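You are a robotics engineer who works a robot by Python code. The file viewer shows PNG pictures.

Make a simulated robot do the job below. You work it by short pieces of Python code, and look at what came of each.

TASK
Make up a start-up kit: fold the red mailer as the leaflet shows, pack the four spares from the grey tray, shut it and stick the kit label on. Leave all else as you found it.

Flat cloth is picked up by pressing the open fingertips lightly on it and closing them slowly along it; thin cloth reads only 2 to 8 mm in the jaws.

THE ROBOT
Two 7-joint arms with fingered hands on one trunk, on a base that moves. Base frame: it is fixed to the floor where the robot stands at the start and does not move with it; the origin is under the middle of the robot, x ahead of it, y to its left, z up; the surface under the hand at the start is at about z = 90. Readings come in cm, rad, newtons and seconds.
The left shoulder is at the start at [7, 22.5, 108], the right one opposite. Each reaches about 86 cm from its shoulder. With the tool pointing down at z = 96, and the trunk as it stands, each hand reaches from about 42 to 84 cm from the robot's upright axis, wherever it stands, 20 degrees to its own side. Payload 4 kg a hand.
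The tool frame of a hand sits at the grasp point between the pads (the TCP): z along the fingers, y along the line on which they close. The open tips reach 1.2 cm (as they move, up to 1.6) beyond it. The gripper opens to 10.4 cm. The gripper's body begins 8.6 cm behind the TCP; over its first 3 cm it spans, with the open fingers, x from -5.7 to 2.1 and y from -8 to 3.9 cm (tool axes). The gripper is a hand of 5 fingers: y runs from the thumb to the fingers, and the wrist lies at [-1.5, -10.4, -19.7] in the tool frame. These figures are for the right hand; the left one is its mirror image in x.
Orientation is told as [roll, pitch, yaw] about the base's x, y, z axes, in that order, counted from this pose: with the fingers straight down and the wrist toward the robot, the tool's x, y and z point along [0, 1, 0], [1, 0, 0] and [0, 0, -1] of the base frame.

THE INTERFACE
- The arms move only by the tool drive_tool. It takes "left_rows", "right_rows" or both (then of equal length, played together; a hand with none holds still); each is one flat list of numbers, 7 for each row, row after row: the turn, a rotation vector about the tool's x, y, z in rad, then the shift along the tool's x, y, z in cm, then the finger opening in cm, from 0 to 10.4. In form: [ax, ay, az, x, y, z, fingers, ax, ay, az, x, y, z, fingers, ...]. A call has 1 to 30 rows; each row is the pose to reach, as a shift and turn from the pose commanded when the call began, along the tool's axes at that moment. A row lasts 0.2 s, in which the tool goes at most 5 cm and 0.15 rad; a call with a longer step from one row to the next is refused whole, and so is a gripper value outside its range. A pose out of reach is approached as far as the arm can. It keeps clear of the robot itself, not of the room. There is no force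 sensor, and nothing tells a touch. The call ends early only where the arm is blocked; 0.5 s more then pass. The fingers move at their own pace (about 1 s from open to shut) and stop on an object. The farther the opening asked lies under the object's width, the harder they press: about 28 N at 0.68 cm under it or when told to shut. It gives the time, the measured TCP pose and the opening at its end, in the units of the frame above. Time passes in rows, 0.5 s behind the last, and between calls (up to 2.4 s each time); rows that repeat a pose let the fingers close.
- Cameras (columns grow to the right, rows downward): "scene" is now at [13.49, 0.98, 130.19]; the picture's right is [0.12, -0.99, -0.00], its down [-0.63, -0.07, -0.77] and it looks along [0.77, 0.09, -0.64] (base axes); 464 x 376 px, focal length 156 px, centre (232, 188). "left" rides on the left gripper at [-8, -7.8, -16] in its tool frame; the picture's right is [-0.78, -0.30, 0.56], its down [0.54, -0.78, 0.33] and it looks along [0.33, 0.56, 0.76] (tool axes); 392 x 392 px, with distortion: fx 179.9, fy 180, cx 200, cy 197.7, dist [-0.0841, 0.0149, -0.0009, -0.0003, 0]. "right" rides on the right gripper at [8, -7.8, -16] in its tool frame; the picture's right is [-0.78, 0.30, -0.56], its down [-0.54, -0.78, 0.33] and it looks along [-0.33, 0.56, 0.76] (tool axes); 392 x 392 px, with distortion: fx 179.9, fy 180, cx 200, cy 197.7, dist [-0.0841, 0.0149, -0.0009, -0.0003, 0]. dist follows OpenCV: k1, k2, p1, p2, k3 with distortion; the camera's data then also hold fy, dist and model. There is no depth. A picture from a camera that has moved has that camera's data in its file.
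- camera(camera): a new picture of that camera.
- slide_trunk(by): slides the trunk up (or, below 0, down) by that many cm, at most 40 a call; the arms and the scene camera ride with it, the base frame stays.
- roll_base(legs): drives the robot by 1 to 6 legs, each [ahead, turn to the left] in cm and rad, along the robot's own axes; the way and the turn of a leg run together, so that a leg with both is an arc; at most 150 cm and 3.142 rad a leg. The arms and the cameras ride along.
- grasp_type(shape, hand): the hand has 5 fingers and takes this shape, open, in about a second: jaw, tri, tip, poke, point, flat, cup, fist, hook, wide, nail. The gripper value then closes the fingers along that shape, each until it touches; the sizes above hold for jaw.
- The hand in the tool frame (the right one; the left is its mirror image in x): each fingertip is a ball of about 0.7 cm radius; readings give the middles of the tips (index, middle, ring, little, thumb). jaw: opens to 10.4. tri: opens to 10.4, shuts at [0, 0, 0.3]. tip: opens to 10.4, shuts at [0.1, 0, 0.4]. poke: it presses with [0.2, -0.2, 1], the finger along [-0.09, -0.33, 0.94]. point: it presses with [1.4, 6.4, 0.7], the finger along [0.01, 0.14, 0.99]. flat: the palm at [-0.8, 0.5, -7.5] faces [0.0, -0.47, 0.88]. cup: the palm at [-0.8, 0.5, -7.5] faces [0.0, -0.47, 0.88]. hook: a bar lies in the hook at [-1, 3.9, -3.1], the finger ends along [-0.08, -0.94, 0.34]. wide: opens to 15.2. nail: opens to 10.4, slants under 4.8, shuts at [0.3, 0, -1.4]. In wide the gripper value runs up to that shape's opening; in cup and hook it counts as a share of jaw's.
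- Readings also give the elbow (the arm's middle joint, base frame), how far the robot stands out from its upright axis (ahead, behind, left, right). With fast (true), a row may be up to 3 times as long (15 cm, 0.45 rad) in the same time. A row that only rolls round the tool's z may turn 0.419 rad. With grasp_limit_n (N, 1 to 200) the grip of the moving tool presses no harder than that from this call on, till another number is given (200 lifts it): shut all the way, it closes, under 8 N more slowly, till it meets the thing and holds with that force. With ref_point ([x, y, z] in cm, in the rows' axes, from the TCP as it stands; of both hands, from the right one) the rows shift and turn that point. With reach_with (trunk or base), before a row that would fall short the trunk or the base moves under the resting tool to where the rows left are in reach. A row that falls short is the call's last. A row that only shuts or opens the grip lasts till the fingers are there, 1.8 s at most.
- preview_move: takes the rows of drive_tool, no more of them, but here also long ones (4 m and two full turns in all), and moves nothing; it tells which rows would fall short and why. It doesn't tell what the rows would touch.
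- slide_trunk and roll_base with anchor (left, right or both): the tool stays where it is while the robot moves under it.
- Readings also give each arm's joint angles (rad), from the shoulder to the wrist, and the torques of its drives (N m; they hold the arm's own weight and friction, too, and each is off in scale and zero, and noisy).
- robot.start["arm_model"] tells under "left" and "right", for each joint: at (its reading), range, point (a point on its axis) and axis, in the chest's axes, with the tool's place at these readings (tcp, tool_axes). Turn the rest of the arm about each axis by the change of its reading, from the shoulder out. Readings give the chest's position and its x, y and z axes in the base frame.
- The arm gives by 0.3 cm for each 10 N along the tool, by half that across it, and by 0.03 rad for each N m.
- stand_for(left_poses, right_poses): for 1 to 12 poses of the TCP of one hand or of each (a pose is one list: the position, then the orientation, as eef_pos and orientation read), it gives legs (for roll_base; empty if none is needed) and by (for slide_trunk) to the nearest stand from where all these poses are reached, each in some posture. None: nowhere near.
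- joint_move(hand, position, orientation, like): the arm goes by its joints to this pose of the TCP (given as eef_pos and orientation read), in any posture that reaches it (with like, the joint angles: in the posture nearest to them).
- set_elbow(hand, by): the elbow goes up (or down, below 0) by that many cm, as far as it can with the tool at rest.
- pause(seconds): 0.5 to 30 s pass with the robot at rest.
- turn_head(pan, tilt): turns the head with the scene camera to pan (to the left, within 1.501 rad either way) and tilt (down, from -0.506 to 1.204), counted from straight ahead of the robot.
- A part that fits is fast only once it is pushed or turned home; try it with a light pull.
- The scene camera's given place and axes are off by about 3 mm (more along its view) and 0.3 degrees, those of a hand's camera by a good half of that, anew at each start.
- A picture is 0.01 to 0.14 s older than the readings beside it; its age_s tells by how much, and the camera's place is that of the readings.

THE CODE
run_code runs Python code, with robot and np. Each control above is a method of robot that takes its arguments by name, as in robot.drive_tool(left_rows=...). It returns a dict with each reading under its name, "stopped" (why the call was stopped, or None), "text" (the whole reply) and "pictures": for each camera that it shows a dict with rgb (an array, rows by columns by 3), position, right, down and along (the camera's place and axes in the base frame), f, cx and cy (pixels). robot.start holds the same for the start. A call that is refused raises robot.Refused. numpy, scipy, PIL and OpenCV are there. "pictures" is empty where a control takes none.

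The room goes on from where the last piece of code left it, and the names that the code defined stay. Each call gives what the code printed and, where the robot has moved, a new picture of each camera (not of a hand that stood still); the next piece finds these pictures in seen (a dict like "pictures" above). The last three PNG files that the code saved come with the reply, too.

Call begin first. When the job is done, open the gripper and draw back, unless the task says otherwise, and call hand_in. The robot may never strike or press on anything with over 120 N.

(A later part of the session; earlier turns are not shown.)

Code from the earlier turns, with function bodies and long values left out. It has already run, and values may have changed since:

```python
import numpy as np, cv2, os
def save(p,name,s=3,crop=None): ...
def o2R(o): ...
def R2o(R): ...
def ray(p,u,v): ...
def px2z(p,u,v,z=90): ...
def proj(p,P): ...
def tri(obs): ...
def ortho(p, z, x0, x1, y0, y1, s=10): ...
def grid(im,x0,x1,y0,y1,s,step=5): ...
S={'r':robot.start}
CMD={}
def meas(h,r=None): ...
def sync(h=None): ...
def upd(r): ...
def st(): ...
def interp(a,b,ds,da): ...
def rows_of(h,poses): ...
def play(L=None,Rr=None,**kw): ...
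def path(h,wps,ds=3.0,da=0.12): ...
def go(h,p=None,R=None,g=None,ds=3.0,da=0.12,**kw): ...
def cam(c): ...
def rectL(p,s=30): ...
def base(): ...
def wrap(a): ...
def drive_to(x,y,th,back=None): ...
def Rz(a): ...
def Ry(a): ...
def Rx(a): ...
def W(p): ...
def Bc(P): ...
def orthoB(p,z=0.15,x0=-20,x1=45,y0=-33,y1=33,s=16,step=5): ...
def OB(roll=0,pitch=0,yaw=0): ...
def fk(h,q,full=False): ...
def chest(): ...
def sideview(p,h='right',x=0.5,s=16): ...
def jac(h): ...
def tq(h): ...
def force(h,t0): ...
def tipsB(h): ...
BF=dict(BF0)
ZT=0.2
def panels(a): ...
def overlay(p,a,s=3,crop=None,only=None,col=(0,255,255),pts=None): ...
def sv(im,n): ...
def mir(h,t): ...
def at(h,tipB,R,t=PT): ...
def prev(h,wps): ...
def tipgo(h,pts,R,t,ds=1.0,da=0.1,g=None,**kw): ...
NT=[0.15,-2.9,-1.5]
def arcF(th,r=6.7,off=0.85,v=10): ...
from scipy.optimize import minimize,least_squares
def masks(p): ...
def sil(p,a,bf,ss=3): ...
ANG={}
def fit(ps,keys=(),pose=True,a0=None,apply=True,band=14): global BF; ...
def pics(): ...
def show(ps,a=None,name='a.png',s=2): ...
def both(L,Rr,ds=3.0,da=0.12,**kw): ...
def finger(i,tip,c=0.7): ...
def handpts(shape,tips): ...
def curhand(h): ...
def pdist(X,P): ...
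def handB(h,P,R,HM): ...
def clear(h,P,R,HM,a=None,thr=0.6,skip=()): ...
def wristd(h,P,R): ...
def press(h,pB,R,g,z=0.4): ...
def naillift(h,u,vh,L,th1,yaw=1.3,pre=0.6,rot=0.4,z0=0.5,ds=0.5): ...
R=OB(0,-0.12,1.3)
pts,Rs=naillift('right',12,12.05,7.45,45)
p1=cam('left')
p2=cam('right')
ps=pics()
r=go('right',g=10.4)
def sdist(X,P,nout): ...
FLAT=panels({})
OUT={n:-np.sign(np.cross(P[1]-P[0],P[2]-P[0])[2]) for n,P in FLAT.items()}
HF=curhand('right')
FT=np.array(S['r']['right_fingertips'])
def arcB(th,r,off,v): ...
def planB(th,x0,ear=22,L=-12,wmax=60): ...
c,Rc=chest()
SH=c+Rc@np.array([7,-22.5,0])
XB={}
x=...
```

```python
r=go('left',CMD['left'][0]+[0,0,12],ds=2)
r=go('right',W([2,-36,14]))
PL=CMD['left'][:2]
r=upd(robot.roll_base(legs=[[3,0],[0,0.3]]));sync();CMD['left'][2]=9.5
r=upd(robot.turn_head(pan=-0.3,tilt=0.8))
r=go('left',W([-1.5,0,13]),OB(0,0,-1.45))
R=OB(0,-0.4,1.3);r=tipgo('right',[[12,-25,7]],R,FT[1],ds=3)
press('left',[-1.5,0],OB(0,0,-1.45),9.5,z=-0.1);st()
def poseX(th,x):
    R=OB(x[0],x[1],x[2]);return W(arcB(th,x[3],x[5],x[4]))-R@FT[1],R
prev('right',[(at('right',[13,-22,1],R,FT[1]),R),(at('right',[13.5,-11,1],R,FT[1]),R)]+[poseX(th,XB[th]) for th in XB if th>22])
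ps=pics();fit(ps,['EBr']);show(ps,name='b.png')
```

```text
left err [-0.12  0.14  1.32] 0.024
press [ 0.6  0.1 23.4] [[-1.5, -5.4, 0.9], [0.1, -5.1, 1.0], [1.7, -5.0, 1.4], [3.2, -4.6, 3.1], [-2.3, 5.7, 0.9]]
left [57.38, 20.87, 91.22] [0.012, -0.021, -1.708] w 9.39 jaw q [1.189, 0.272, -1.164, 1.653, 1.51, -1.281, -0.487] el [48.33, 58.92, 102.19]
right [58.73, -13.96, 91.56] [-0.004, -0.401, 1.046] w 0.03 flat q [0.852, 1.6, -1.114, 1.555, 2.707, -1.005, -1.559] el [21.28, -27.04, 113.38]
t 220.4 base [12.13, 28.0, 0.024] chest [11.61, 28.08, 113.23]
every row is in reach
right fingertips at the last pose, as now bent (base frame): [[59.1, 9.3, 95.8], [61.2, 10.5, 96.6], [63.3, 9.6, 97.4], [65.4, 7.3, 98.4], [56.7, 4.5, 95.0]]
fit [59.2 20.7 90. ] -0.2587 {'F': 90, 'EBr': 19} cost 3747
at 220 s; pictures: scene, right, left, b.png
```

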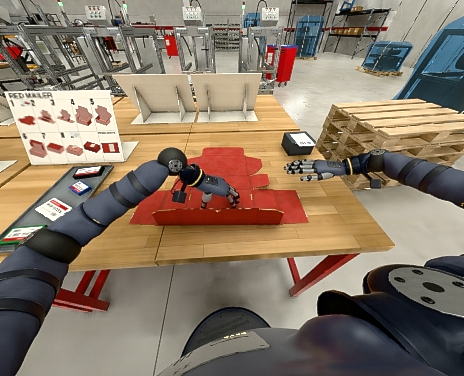

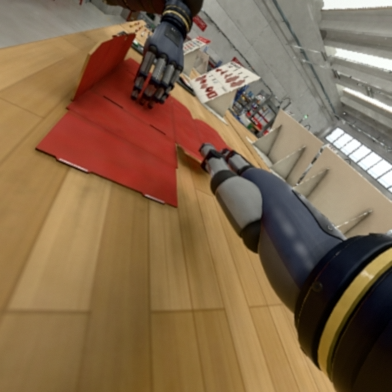

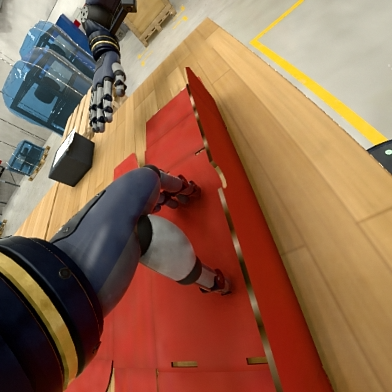

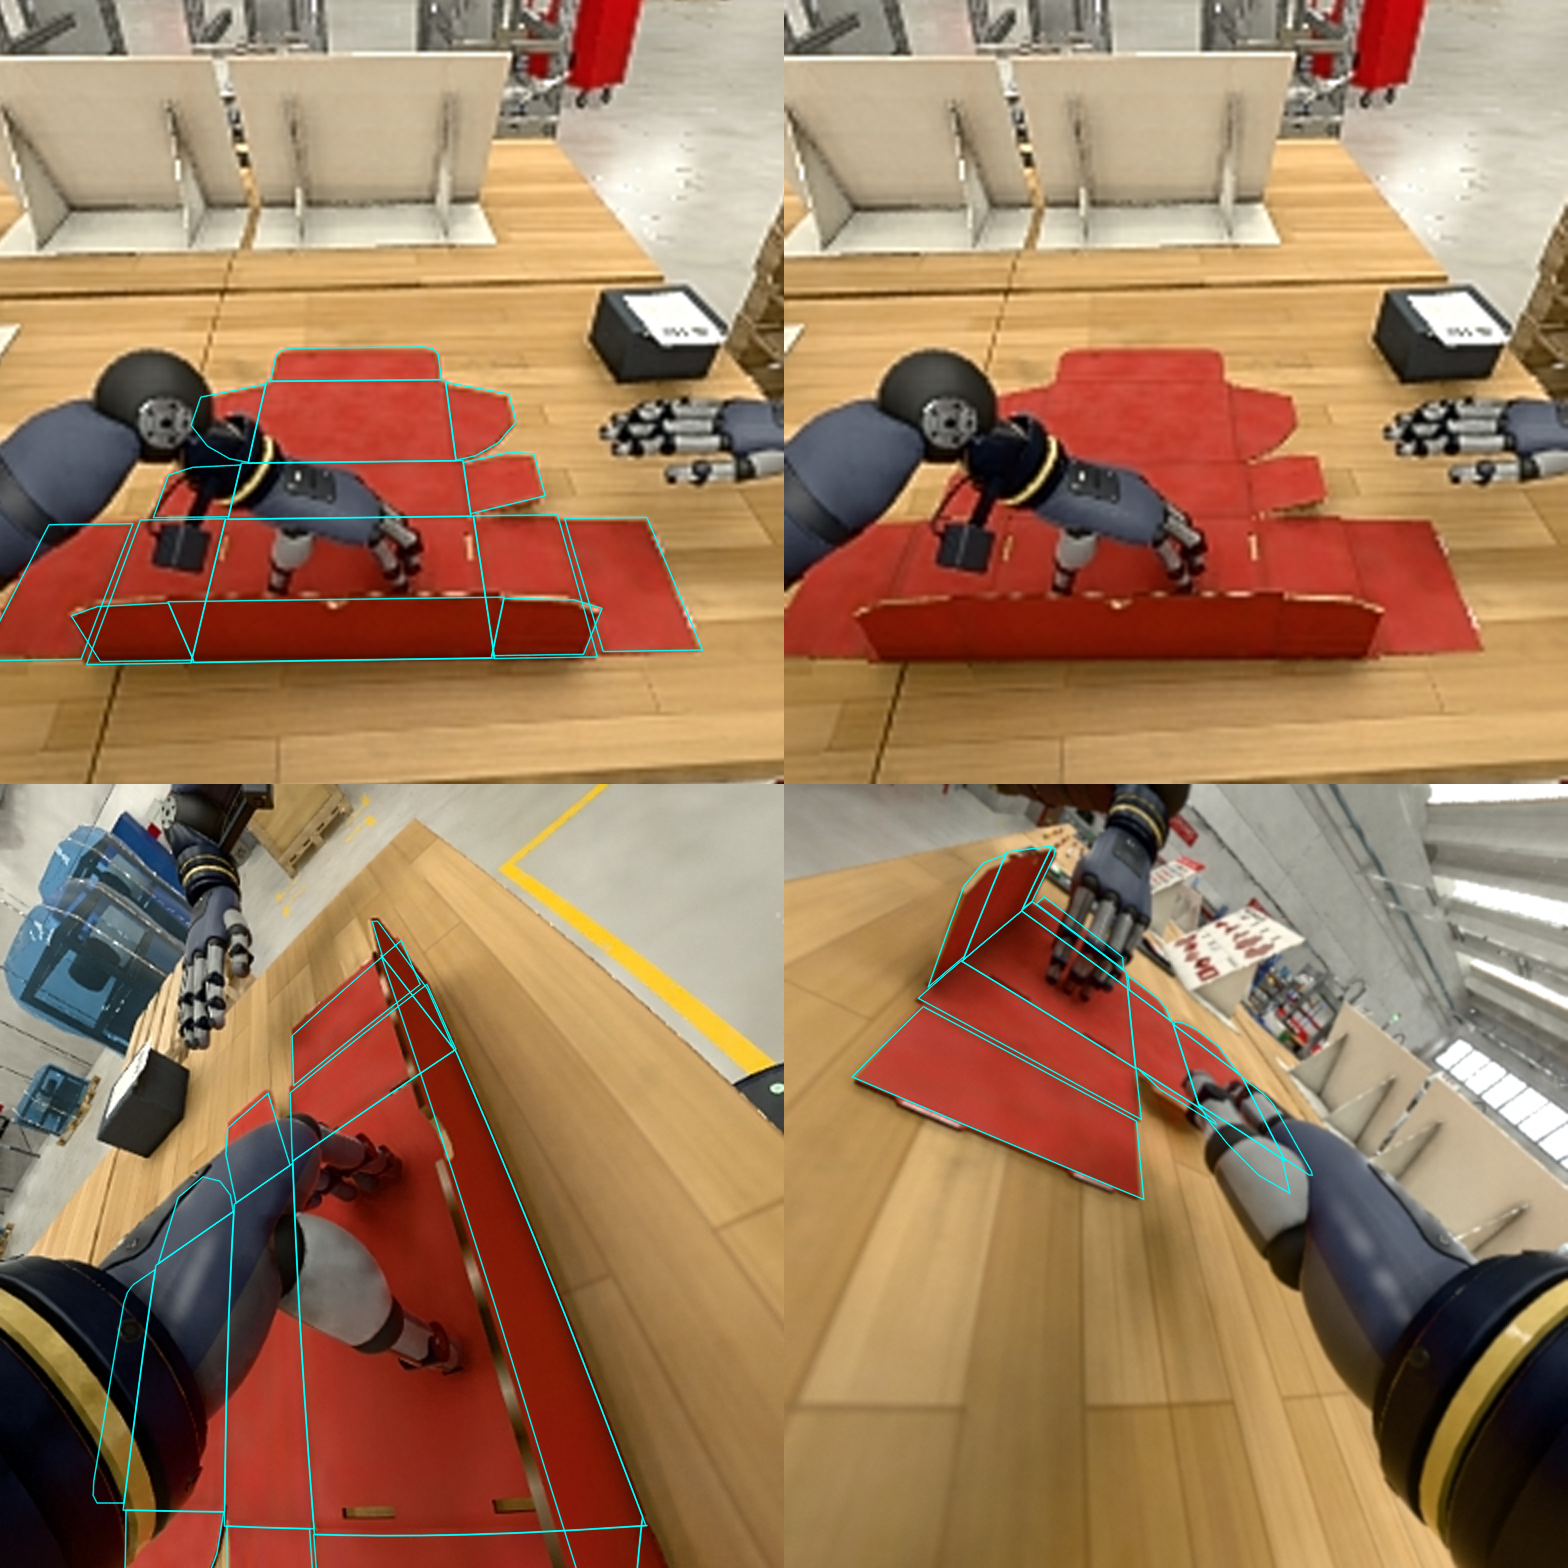

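```python
R=OB(0,-0.4,1.3)
r=tipgo('right',[[13.2,-22.5,4],[13.2,-22.5,1.2]],R,FT[1],ds=1);tR=tq('right');print(np.round(tipsB('right'),1).tolist())
for v in [-17,-13.5,-11]:
    r=tipgo('right',[[13.2,v,1.15]],R,FT[1],ds=0.8);F=force('right',tR)@Rz(BF['a']);print(v,np.round(F,1),np.round(tipsB('right'),1).tolist())
    if F[1]<-10: break
ps=pics();fit(ps,['B','L','EBr'],a0=dict(ANG,B=15,L=-20,EBr=25));show(ps,name='b.png')
```

```text
[[10.6, -22.9, 1.3], [13.1, -22.6, 1.2], [15.0, -24.1, 1.4], [16.3, -27.0, 1.6], [6.7, -26.6, 1.8]]
-17 [ 0.4 -1.7 -1.6] [[10.9, -17.6, 1.1], [13.3, -17.3, 0.9], [15.3, -18.7, 1.2], [16.6, -21.6, 1.5], [7.0, -21.2, 1.7]]
-13.5 [  0.  -10.7  -3.4] [[10.9, -14.3, 0.8], [13.4, -13.9, 0.6], [15.3, -15.4, 1.1], [16.6, -18.3, 1.3], [7.0, -17.8, 1.5]]
fit [59.3  20.65 90.  ] -0.2587 {'F': 90, 'EBr': 40, 'B': 4, 'L': -14} cost 3919
at 226 s; pictures: scene, right, b.png
```

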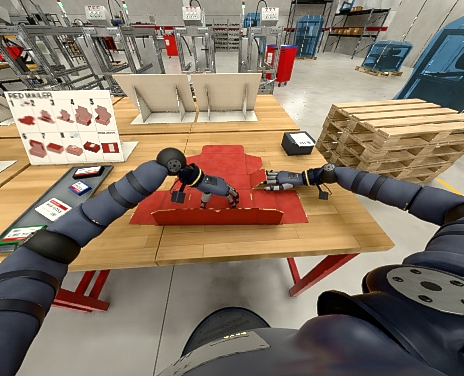

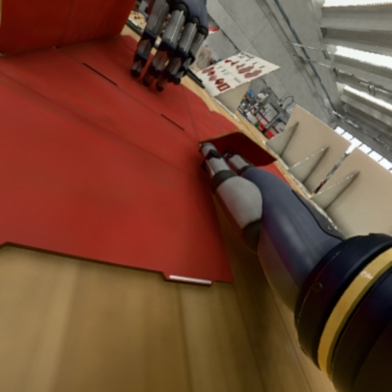

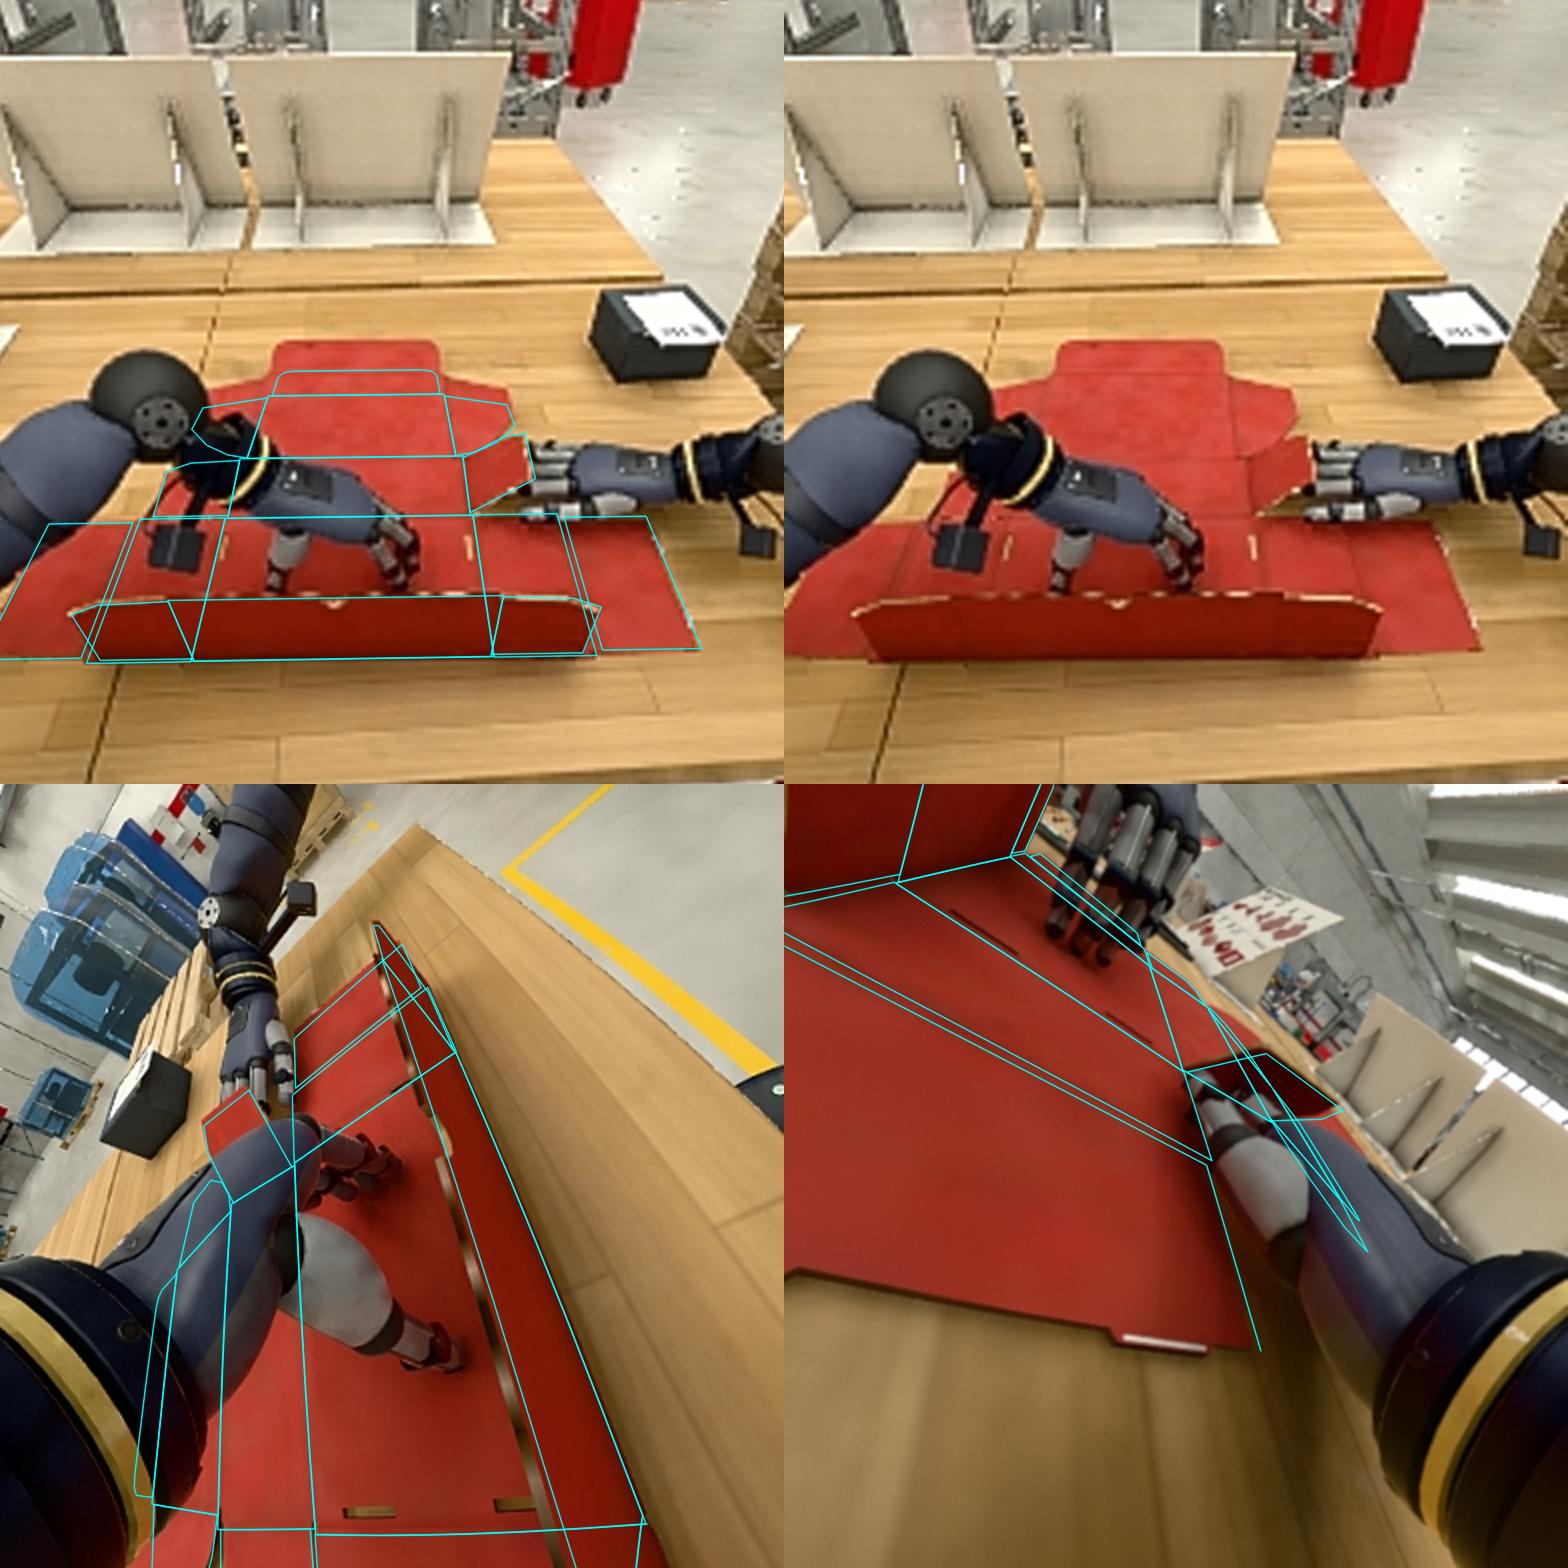

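```python
for pt,pi in [([14.3,-13.2,1.7],-0.44),([14.4,-12,2.4],-0.48),([14.3,-10.5,3.1],-0.5)]:
    R=OB(0,pi,1.35)
    r=tipgo('right',[pt],R,FT[1],ds=0.5);F=force('right',tR)@Rz(BF['a']);print(pt,np.round(F,1),np.round(tipsB('right'),1).tolist())
    if F[1]<-14: break
ps=pics();fit(ps,['B','L','EBr'],a0=dict(ANG,B=30,L=0,EBr=35),band=25);show(ps,name='b.png')
```

```text
[14.3, -13.2, 1.7] [ -3.2 -10.   -7.4] [[11.7, -13.8, 1.3], [13.8, -13.3, 1.2], [16.2, -14.8, 1.3], [17.7, -17.6, 1.5], [8.0, -17.7, 1.7]]
[14.4, -12, 2.4] [ -0.8 -11.3  -6.1] [[12.1, -12.9, 2.3], [14.8, -12.4, 2.1], [16.5, -13.8, 2.0], [18.0, -16.6, 2.1], [8.4, -16.6, 2.2]]
[14.3, -10.5, 3.1] [ 0.2 -5.  -1.7] [[11.8, -11.0, 3.2], [14.2, -10.4, 3.5], [16.3, -11.9, 3.1], [17.8, -14.7, 3.1], [8.1, -14.8, 3.2]]
fit [60.55 20.7  90.  ] -0.2887 {'F': 90, 'EBr': -42, 'B': -1, 'L': -8} cost 6032
at 231 s; pictures: scene, right, b.png
```

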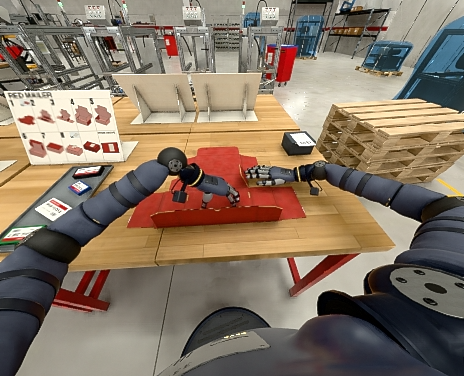

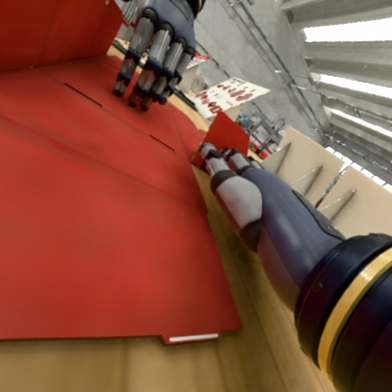

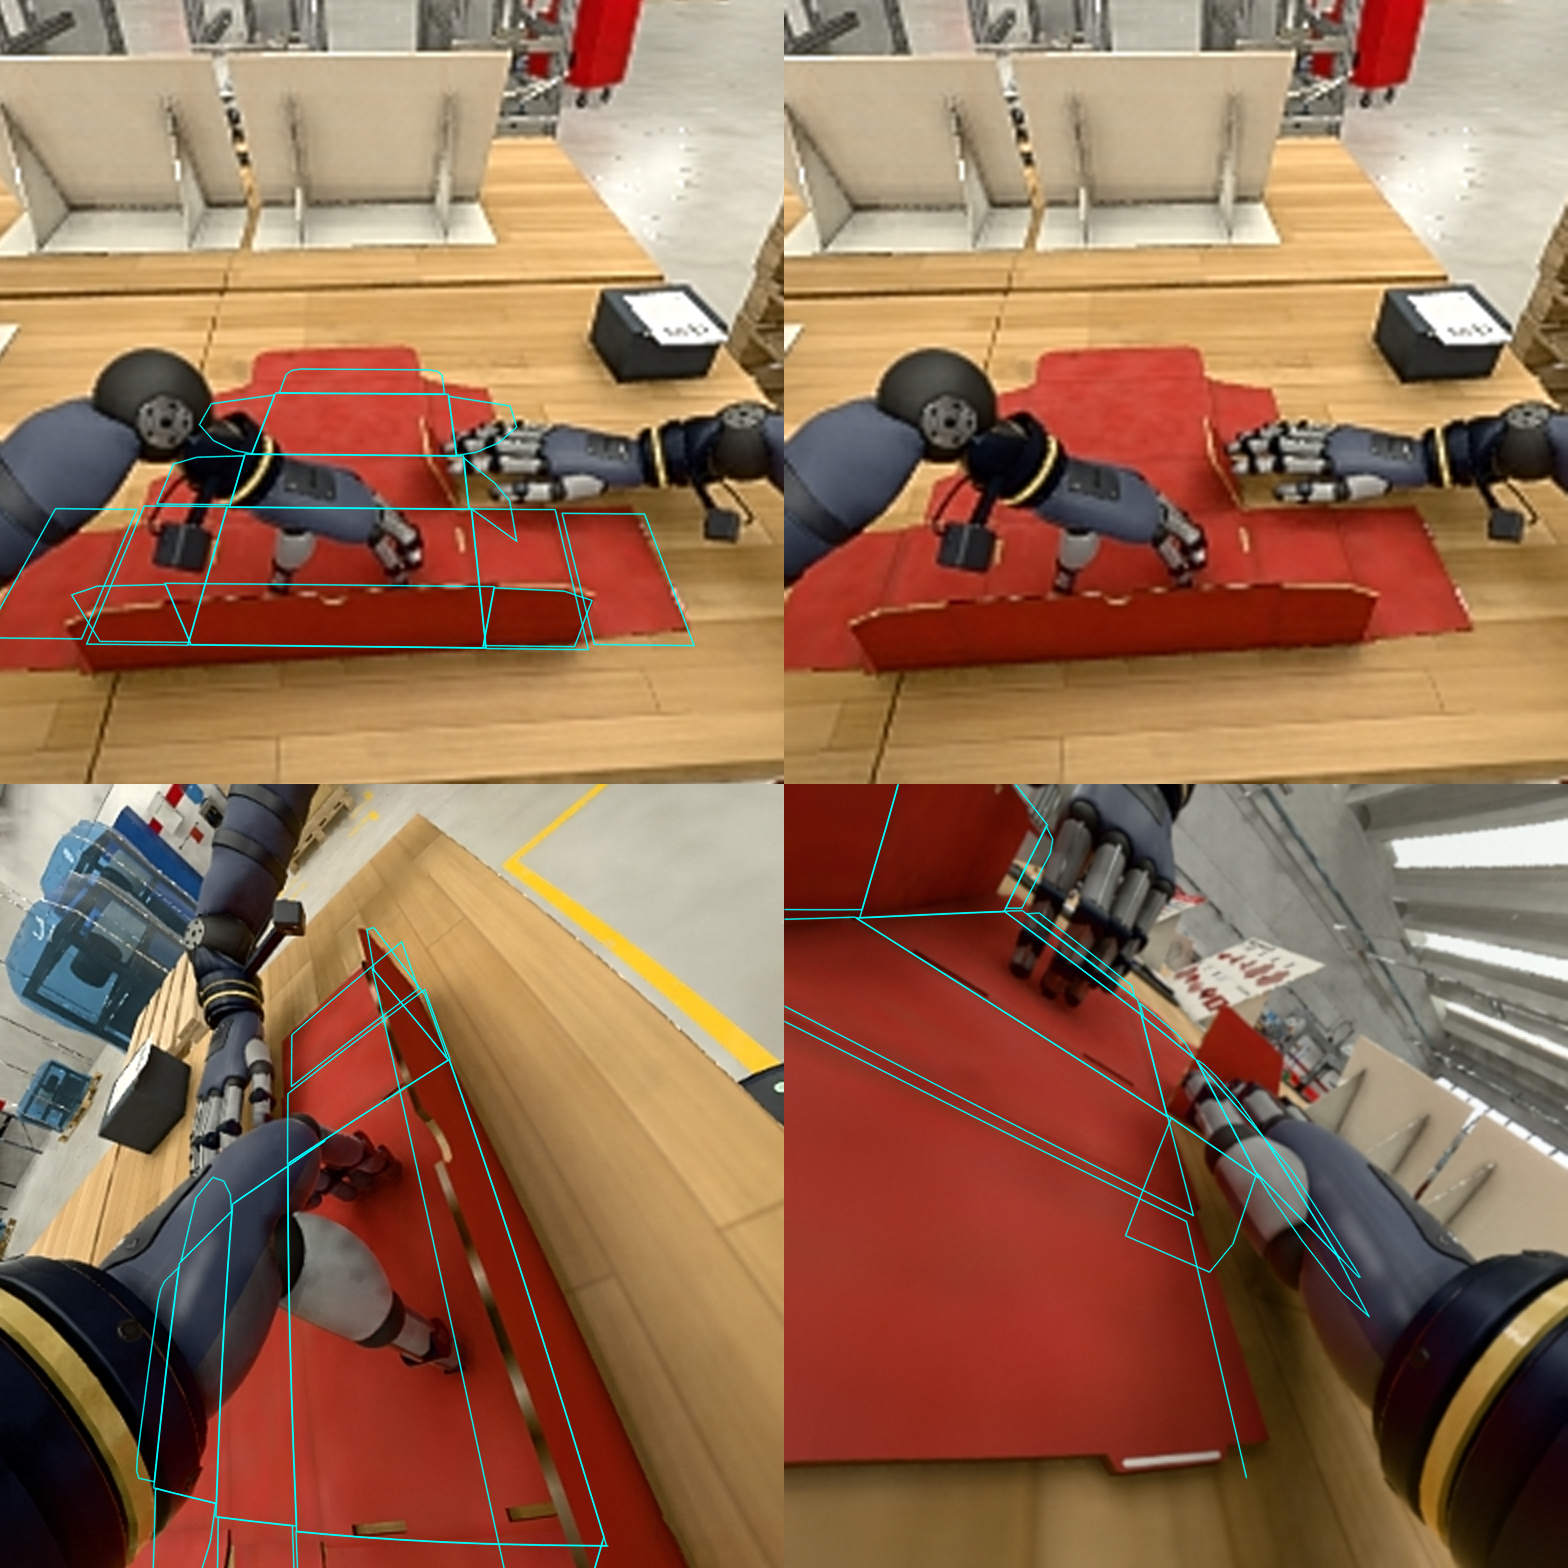

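```python
r=tipgo('right',[[14.3,-16,4.5],[12,-26,9]],R,FT[1],ds=1.5)
r=upd(robot.grasp_type(shape='jaw',hand='right'))
r=go('right',W([6,-24,14]),OB(0,-0.1,1.0),g=6)
BF={'o':np.array([59.2,20.9,90.]),'a':-0.205};ANG.clear();ANG.update(F=91,EBr=60)
ps=pics();fit(ps,['EBr']);show(ps,name='b.png');st()
```

```text
fit [59.7 20.9 90. ] -0.205 {'F': 91, 'EBr': 74} cost 3411
left [57.31, 20.78, 91.17] [0.012, -0.02, -1.704] w 9.45 jaw q [1.19, 0.272, -1.166, 1.653, 1.506, -1.281, -0.482] el [48.23, 58.63, 102.05]
right [59.27, -3.92, 104.22] [-0.004, -0.103, 0.713] w 5.77 jaw q [1.026, 1.466, -0.681, 1.998, 1.787, -1.171, -0.166] el [25.01, -26.9, 112.0]
t 236.1 base [12.13, 28.0, 0.024] chest [11.63, 28.2, 113.15]
at 236 s; pictures: scene, right, b.png
```

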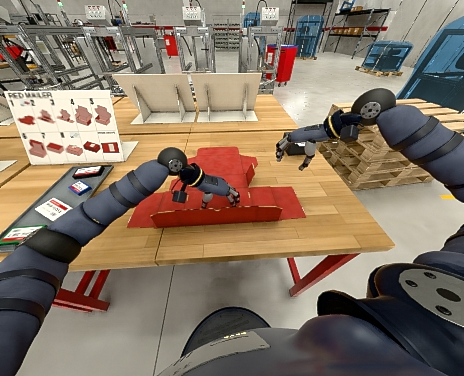

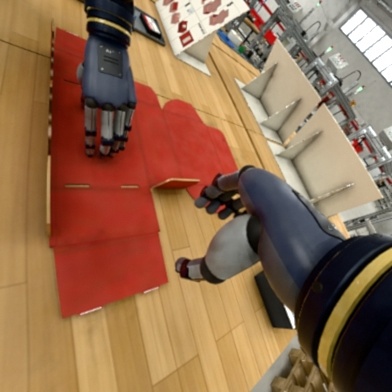

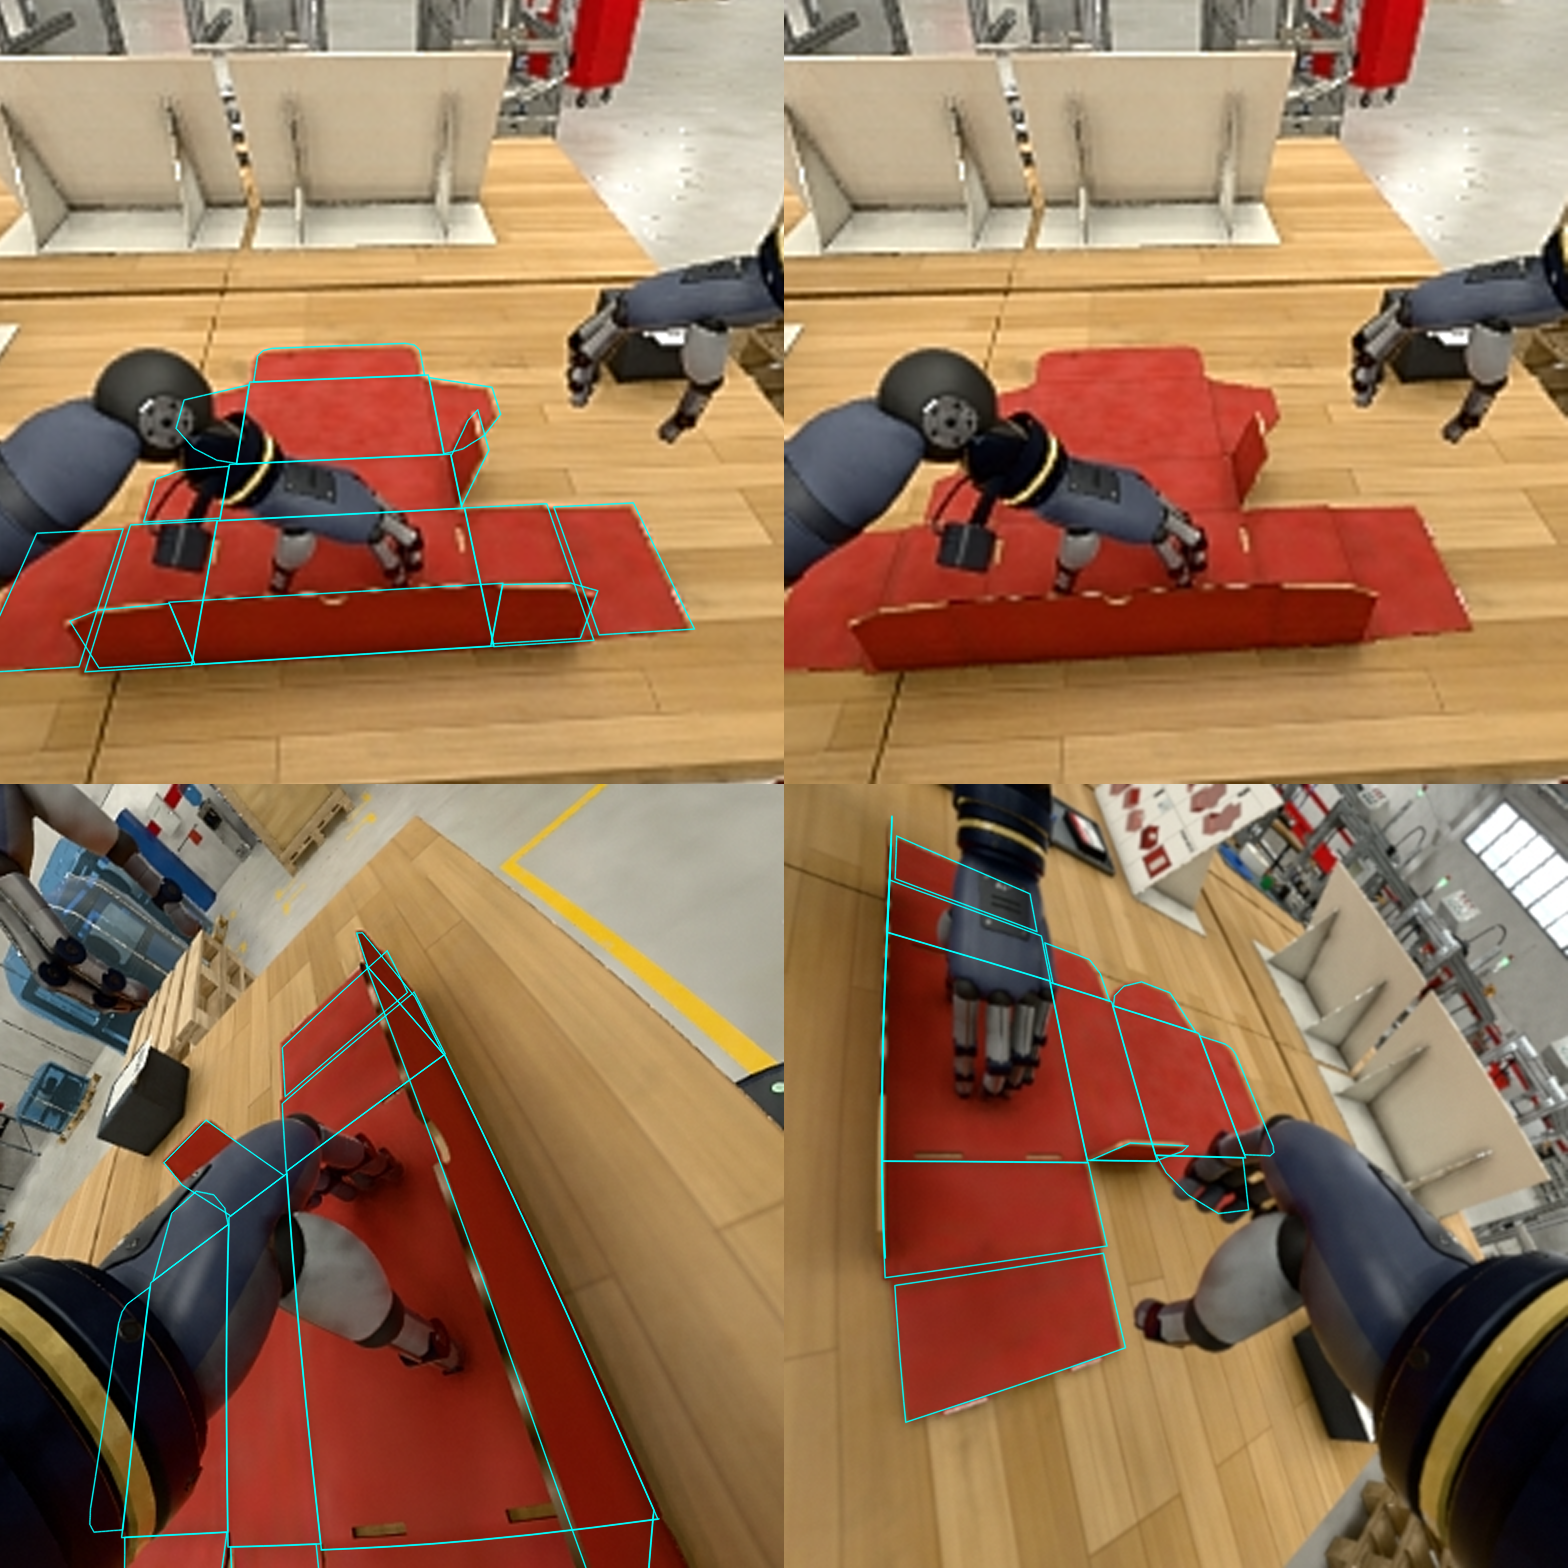

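```python
r=upd(robot.grasp_type(shape='tip',hand='right'));r=go('right',g=3.5);print(r['right_fingertips'])
HT=handpts('tip',[[0.3,0.6,0.4]]+r['right_fingertips'][1:4]+[[0,-0.7,0.3]])
ANG['EBr']=73
def RB(Rloc): return Rz(BF['a'])@Rloc@Rz(-BF['a'])
def earpose(th,e=73,u=13.6,d=5.5,piv=0.4):
    t=np.radians(th);er=np.radians(e)
    p=np.array([u-8.05,-12.05-d*np.cos(er),d*np.sin(er)]);p=Ry(-t)@p+[8.05,0,ZT]
    R=RB(Ry(-t))@OB(0,-(np.pi/2-er),np.pi/2)@Ry(piv*t)
    return W(p)-R@np.array([0.1,0,0.35]),R
for th in [0,20,40,60,75,85]:
    P,R=earpose(th);print(th,np.round(Bc(P),1),np.round(R2o(R),2),wristd('right',P,R),clear('right',P,R,HT,dict(ANG,B=th),thr=2.5,skip=['EBr']))
prev('right',[earpose(th) for th in [0,20,40,60,75,85]])
```

```text
[[0.17, 2.41, 0.35], [-0.94, -0.37, -4.75], [-2.57, -0.67, -5.5], [-3.61, -0.79, -6.2], [-0.04, -2.49, 0.36]]
0 [ 13.7 -13.8   5.8] [-0.   -0.3   1.37] 52.2 
20 [ 11.5 -13.8   7.4] [-0.22 -0.28  1.47] 47.2 
40 [  8.9 -13.7   8.1] [-0.44 -0.23  1.56] 41.8 
60 [  6.2 -13.7   8. ] [-0.65 -0.15  1.62] 36.1 
75 [  4.2 -13.7   7.2] [-0.8  -0.08  1.65] 32.1 
85 [  3.1 -13.7   6.5] [-0.89 -0.03  1.66] 29.7 
every row is in reach
right fingertips at the last pose, as now bent (base frame): [[60.0, 9.5, 96.2], [56.9, 6.2, 100.1], [57.3, 5.9, 101.9], [57.5, 5.7, 103.2], [60.4, 4.5, 96.2]]
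at 239 s; pictures: scene, right
```

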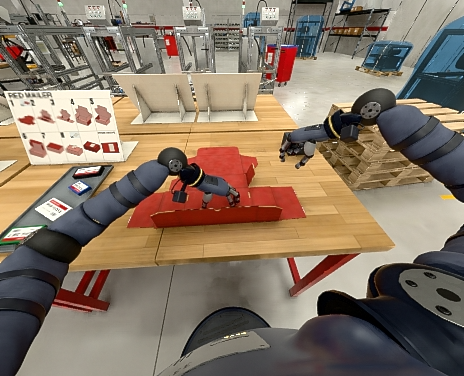

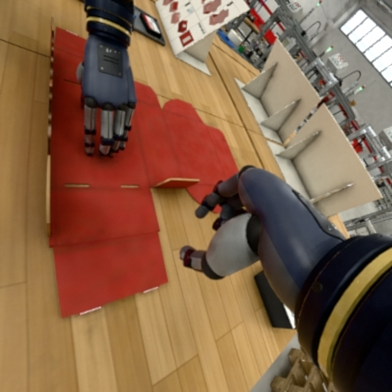

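```python
P,R=earpose(0)
r=go('right',P-R[:,2]*6,R,g=3.5);r=go('right',P,R,ds=1.5)
r=go('right',g=0,grasp_limit_n=18);print(r['right_width'],np.round(tipsB('right')[[0,4]],1).tolist());tR=tq('right')
p0=cam('right')
r=play(None,path('right',[earpose(th) for th in [10,20,30,40]],0.6,0.06));print(r['right_width'],np.round(tipsB('right')[[0,4]],1).tolist(),np.round(Bc(CMD['right'][0]),1))
ps=pics();fit(ps,['B','L'],a0=dict(ANG,B=38,L=-5));show(ps,name='b.png')
```

```text
0.0 [[13.5, -13.1, 5.6], [13.7, -14.4, 5.4]]
0.0 [[9.1, -13.1, 7.8], [9.5, -14.3, 7.7]] [  8.9 -13.7   8.1]
fit [59.55 21.1  90.  ] -0.209 {'F': 91, 'EBr': 73, 'B': 35, 'L': -3} cost 5970
at 247 s; pictures: scene, right, b.png
```

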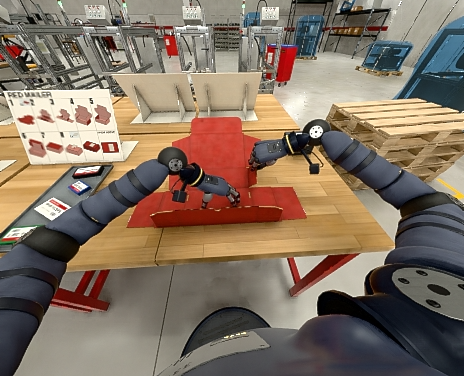

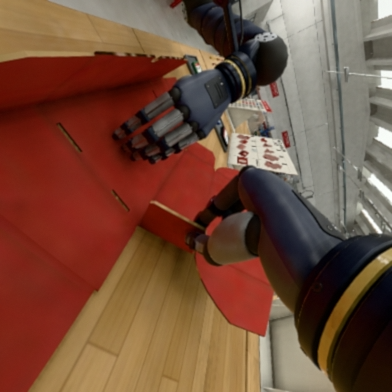

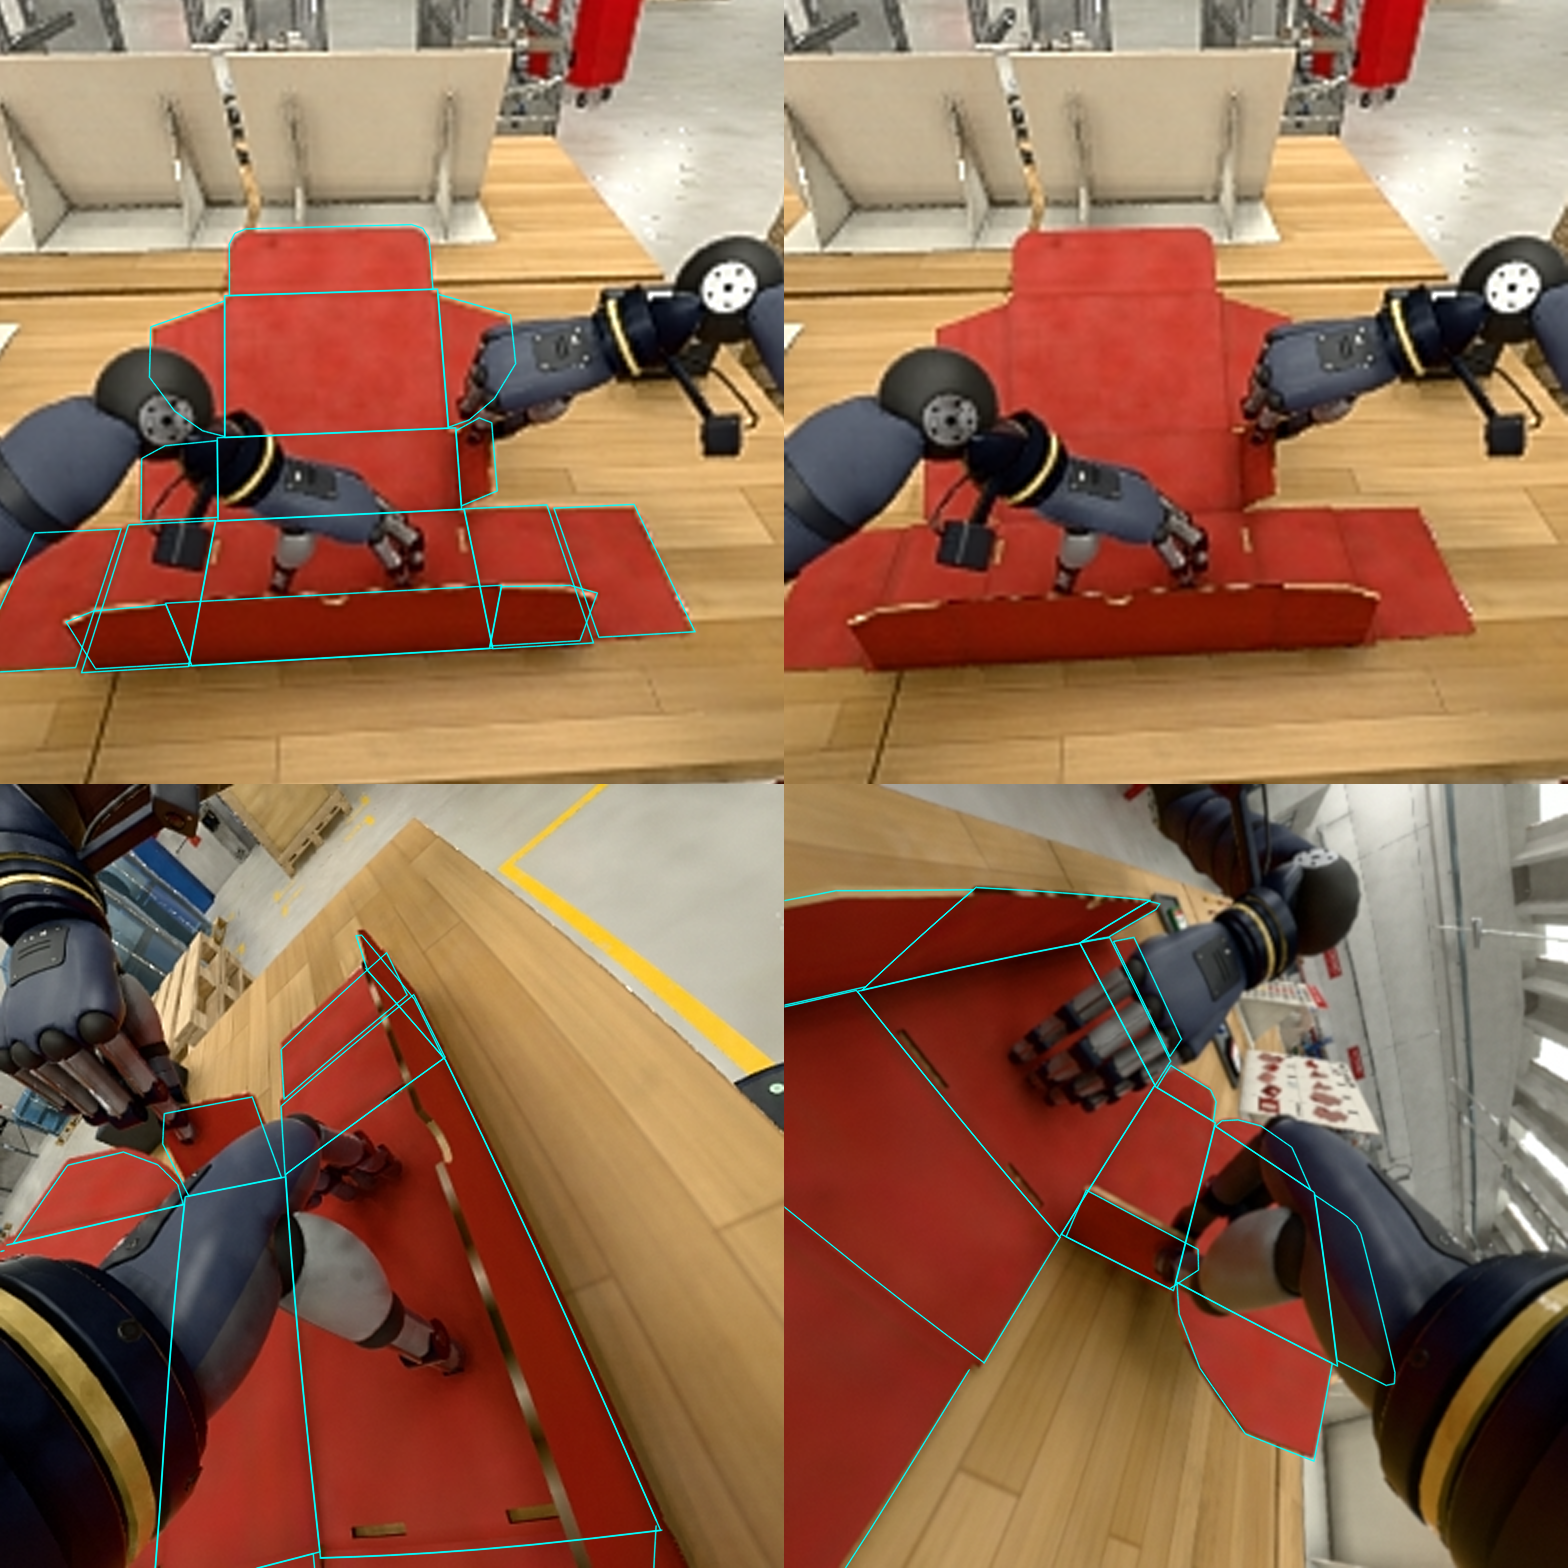

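```python
r=play(None,path('right',[earpose(th) for th in [50,60,70,80,90]],0.6,0.06));print(r['right_width'],np.round(tipsB('right')[[0,4]],1).tolist(),np.round(Bc(CMD['right'][0]),1))
ps=pics();fit(ps,['B','L'],a0=dict(ANG,B=85,L=0));show(ps,name='a.png')
r=play(None,path('right',[earpose(th) for th in [80,70,60,52]],0.8,0.08))
r=go('right',g=3.5)
P,R=CMD['right'][:2];r=go('right',P-R[:,2]*6,ds=1.5)
ps=pics();fit(ps,['B','L','EBr'],a0=dict(ANG,B=48,L=-2));show(ps,name='b.png')
```

```text
0.0 [[2.5, -13.3, 6.1], [2.7, -14.4, 6.3]] [  2.6 -13.7   6. ]
fit [59.65 21.1  90.  ] -0.209 {'F': 91, 'EBr': 73, 'B': 86, 'L': 7} cost 5954
fit [59.5 20.9 90. ] -0.211 {'F': 91, 'EBr': 77, 'B': 47, 'L': -7} cost 6176
at 255 s; pictures: scene, right, a.png, b.png
```

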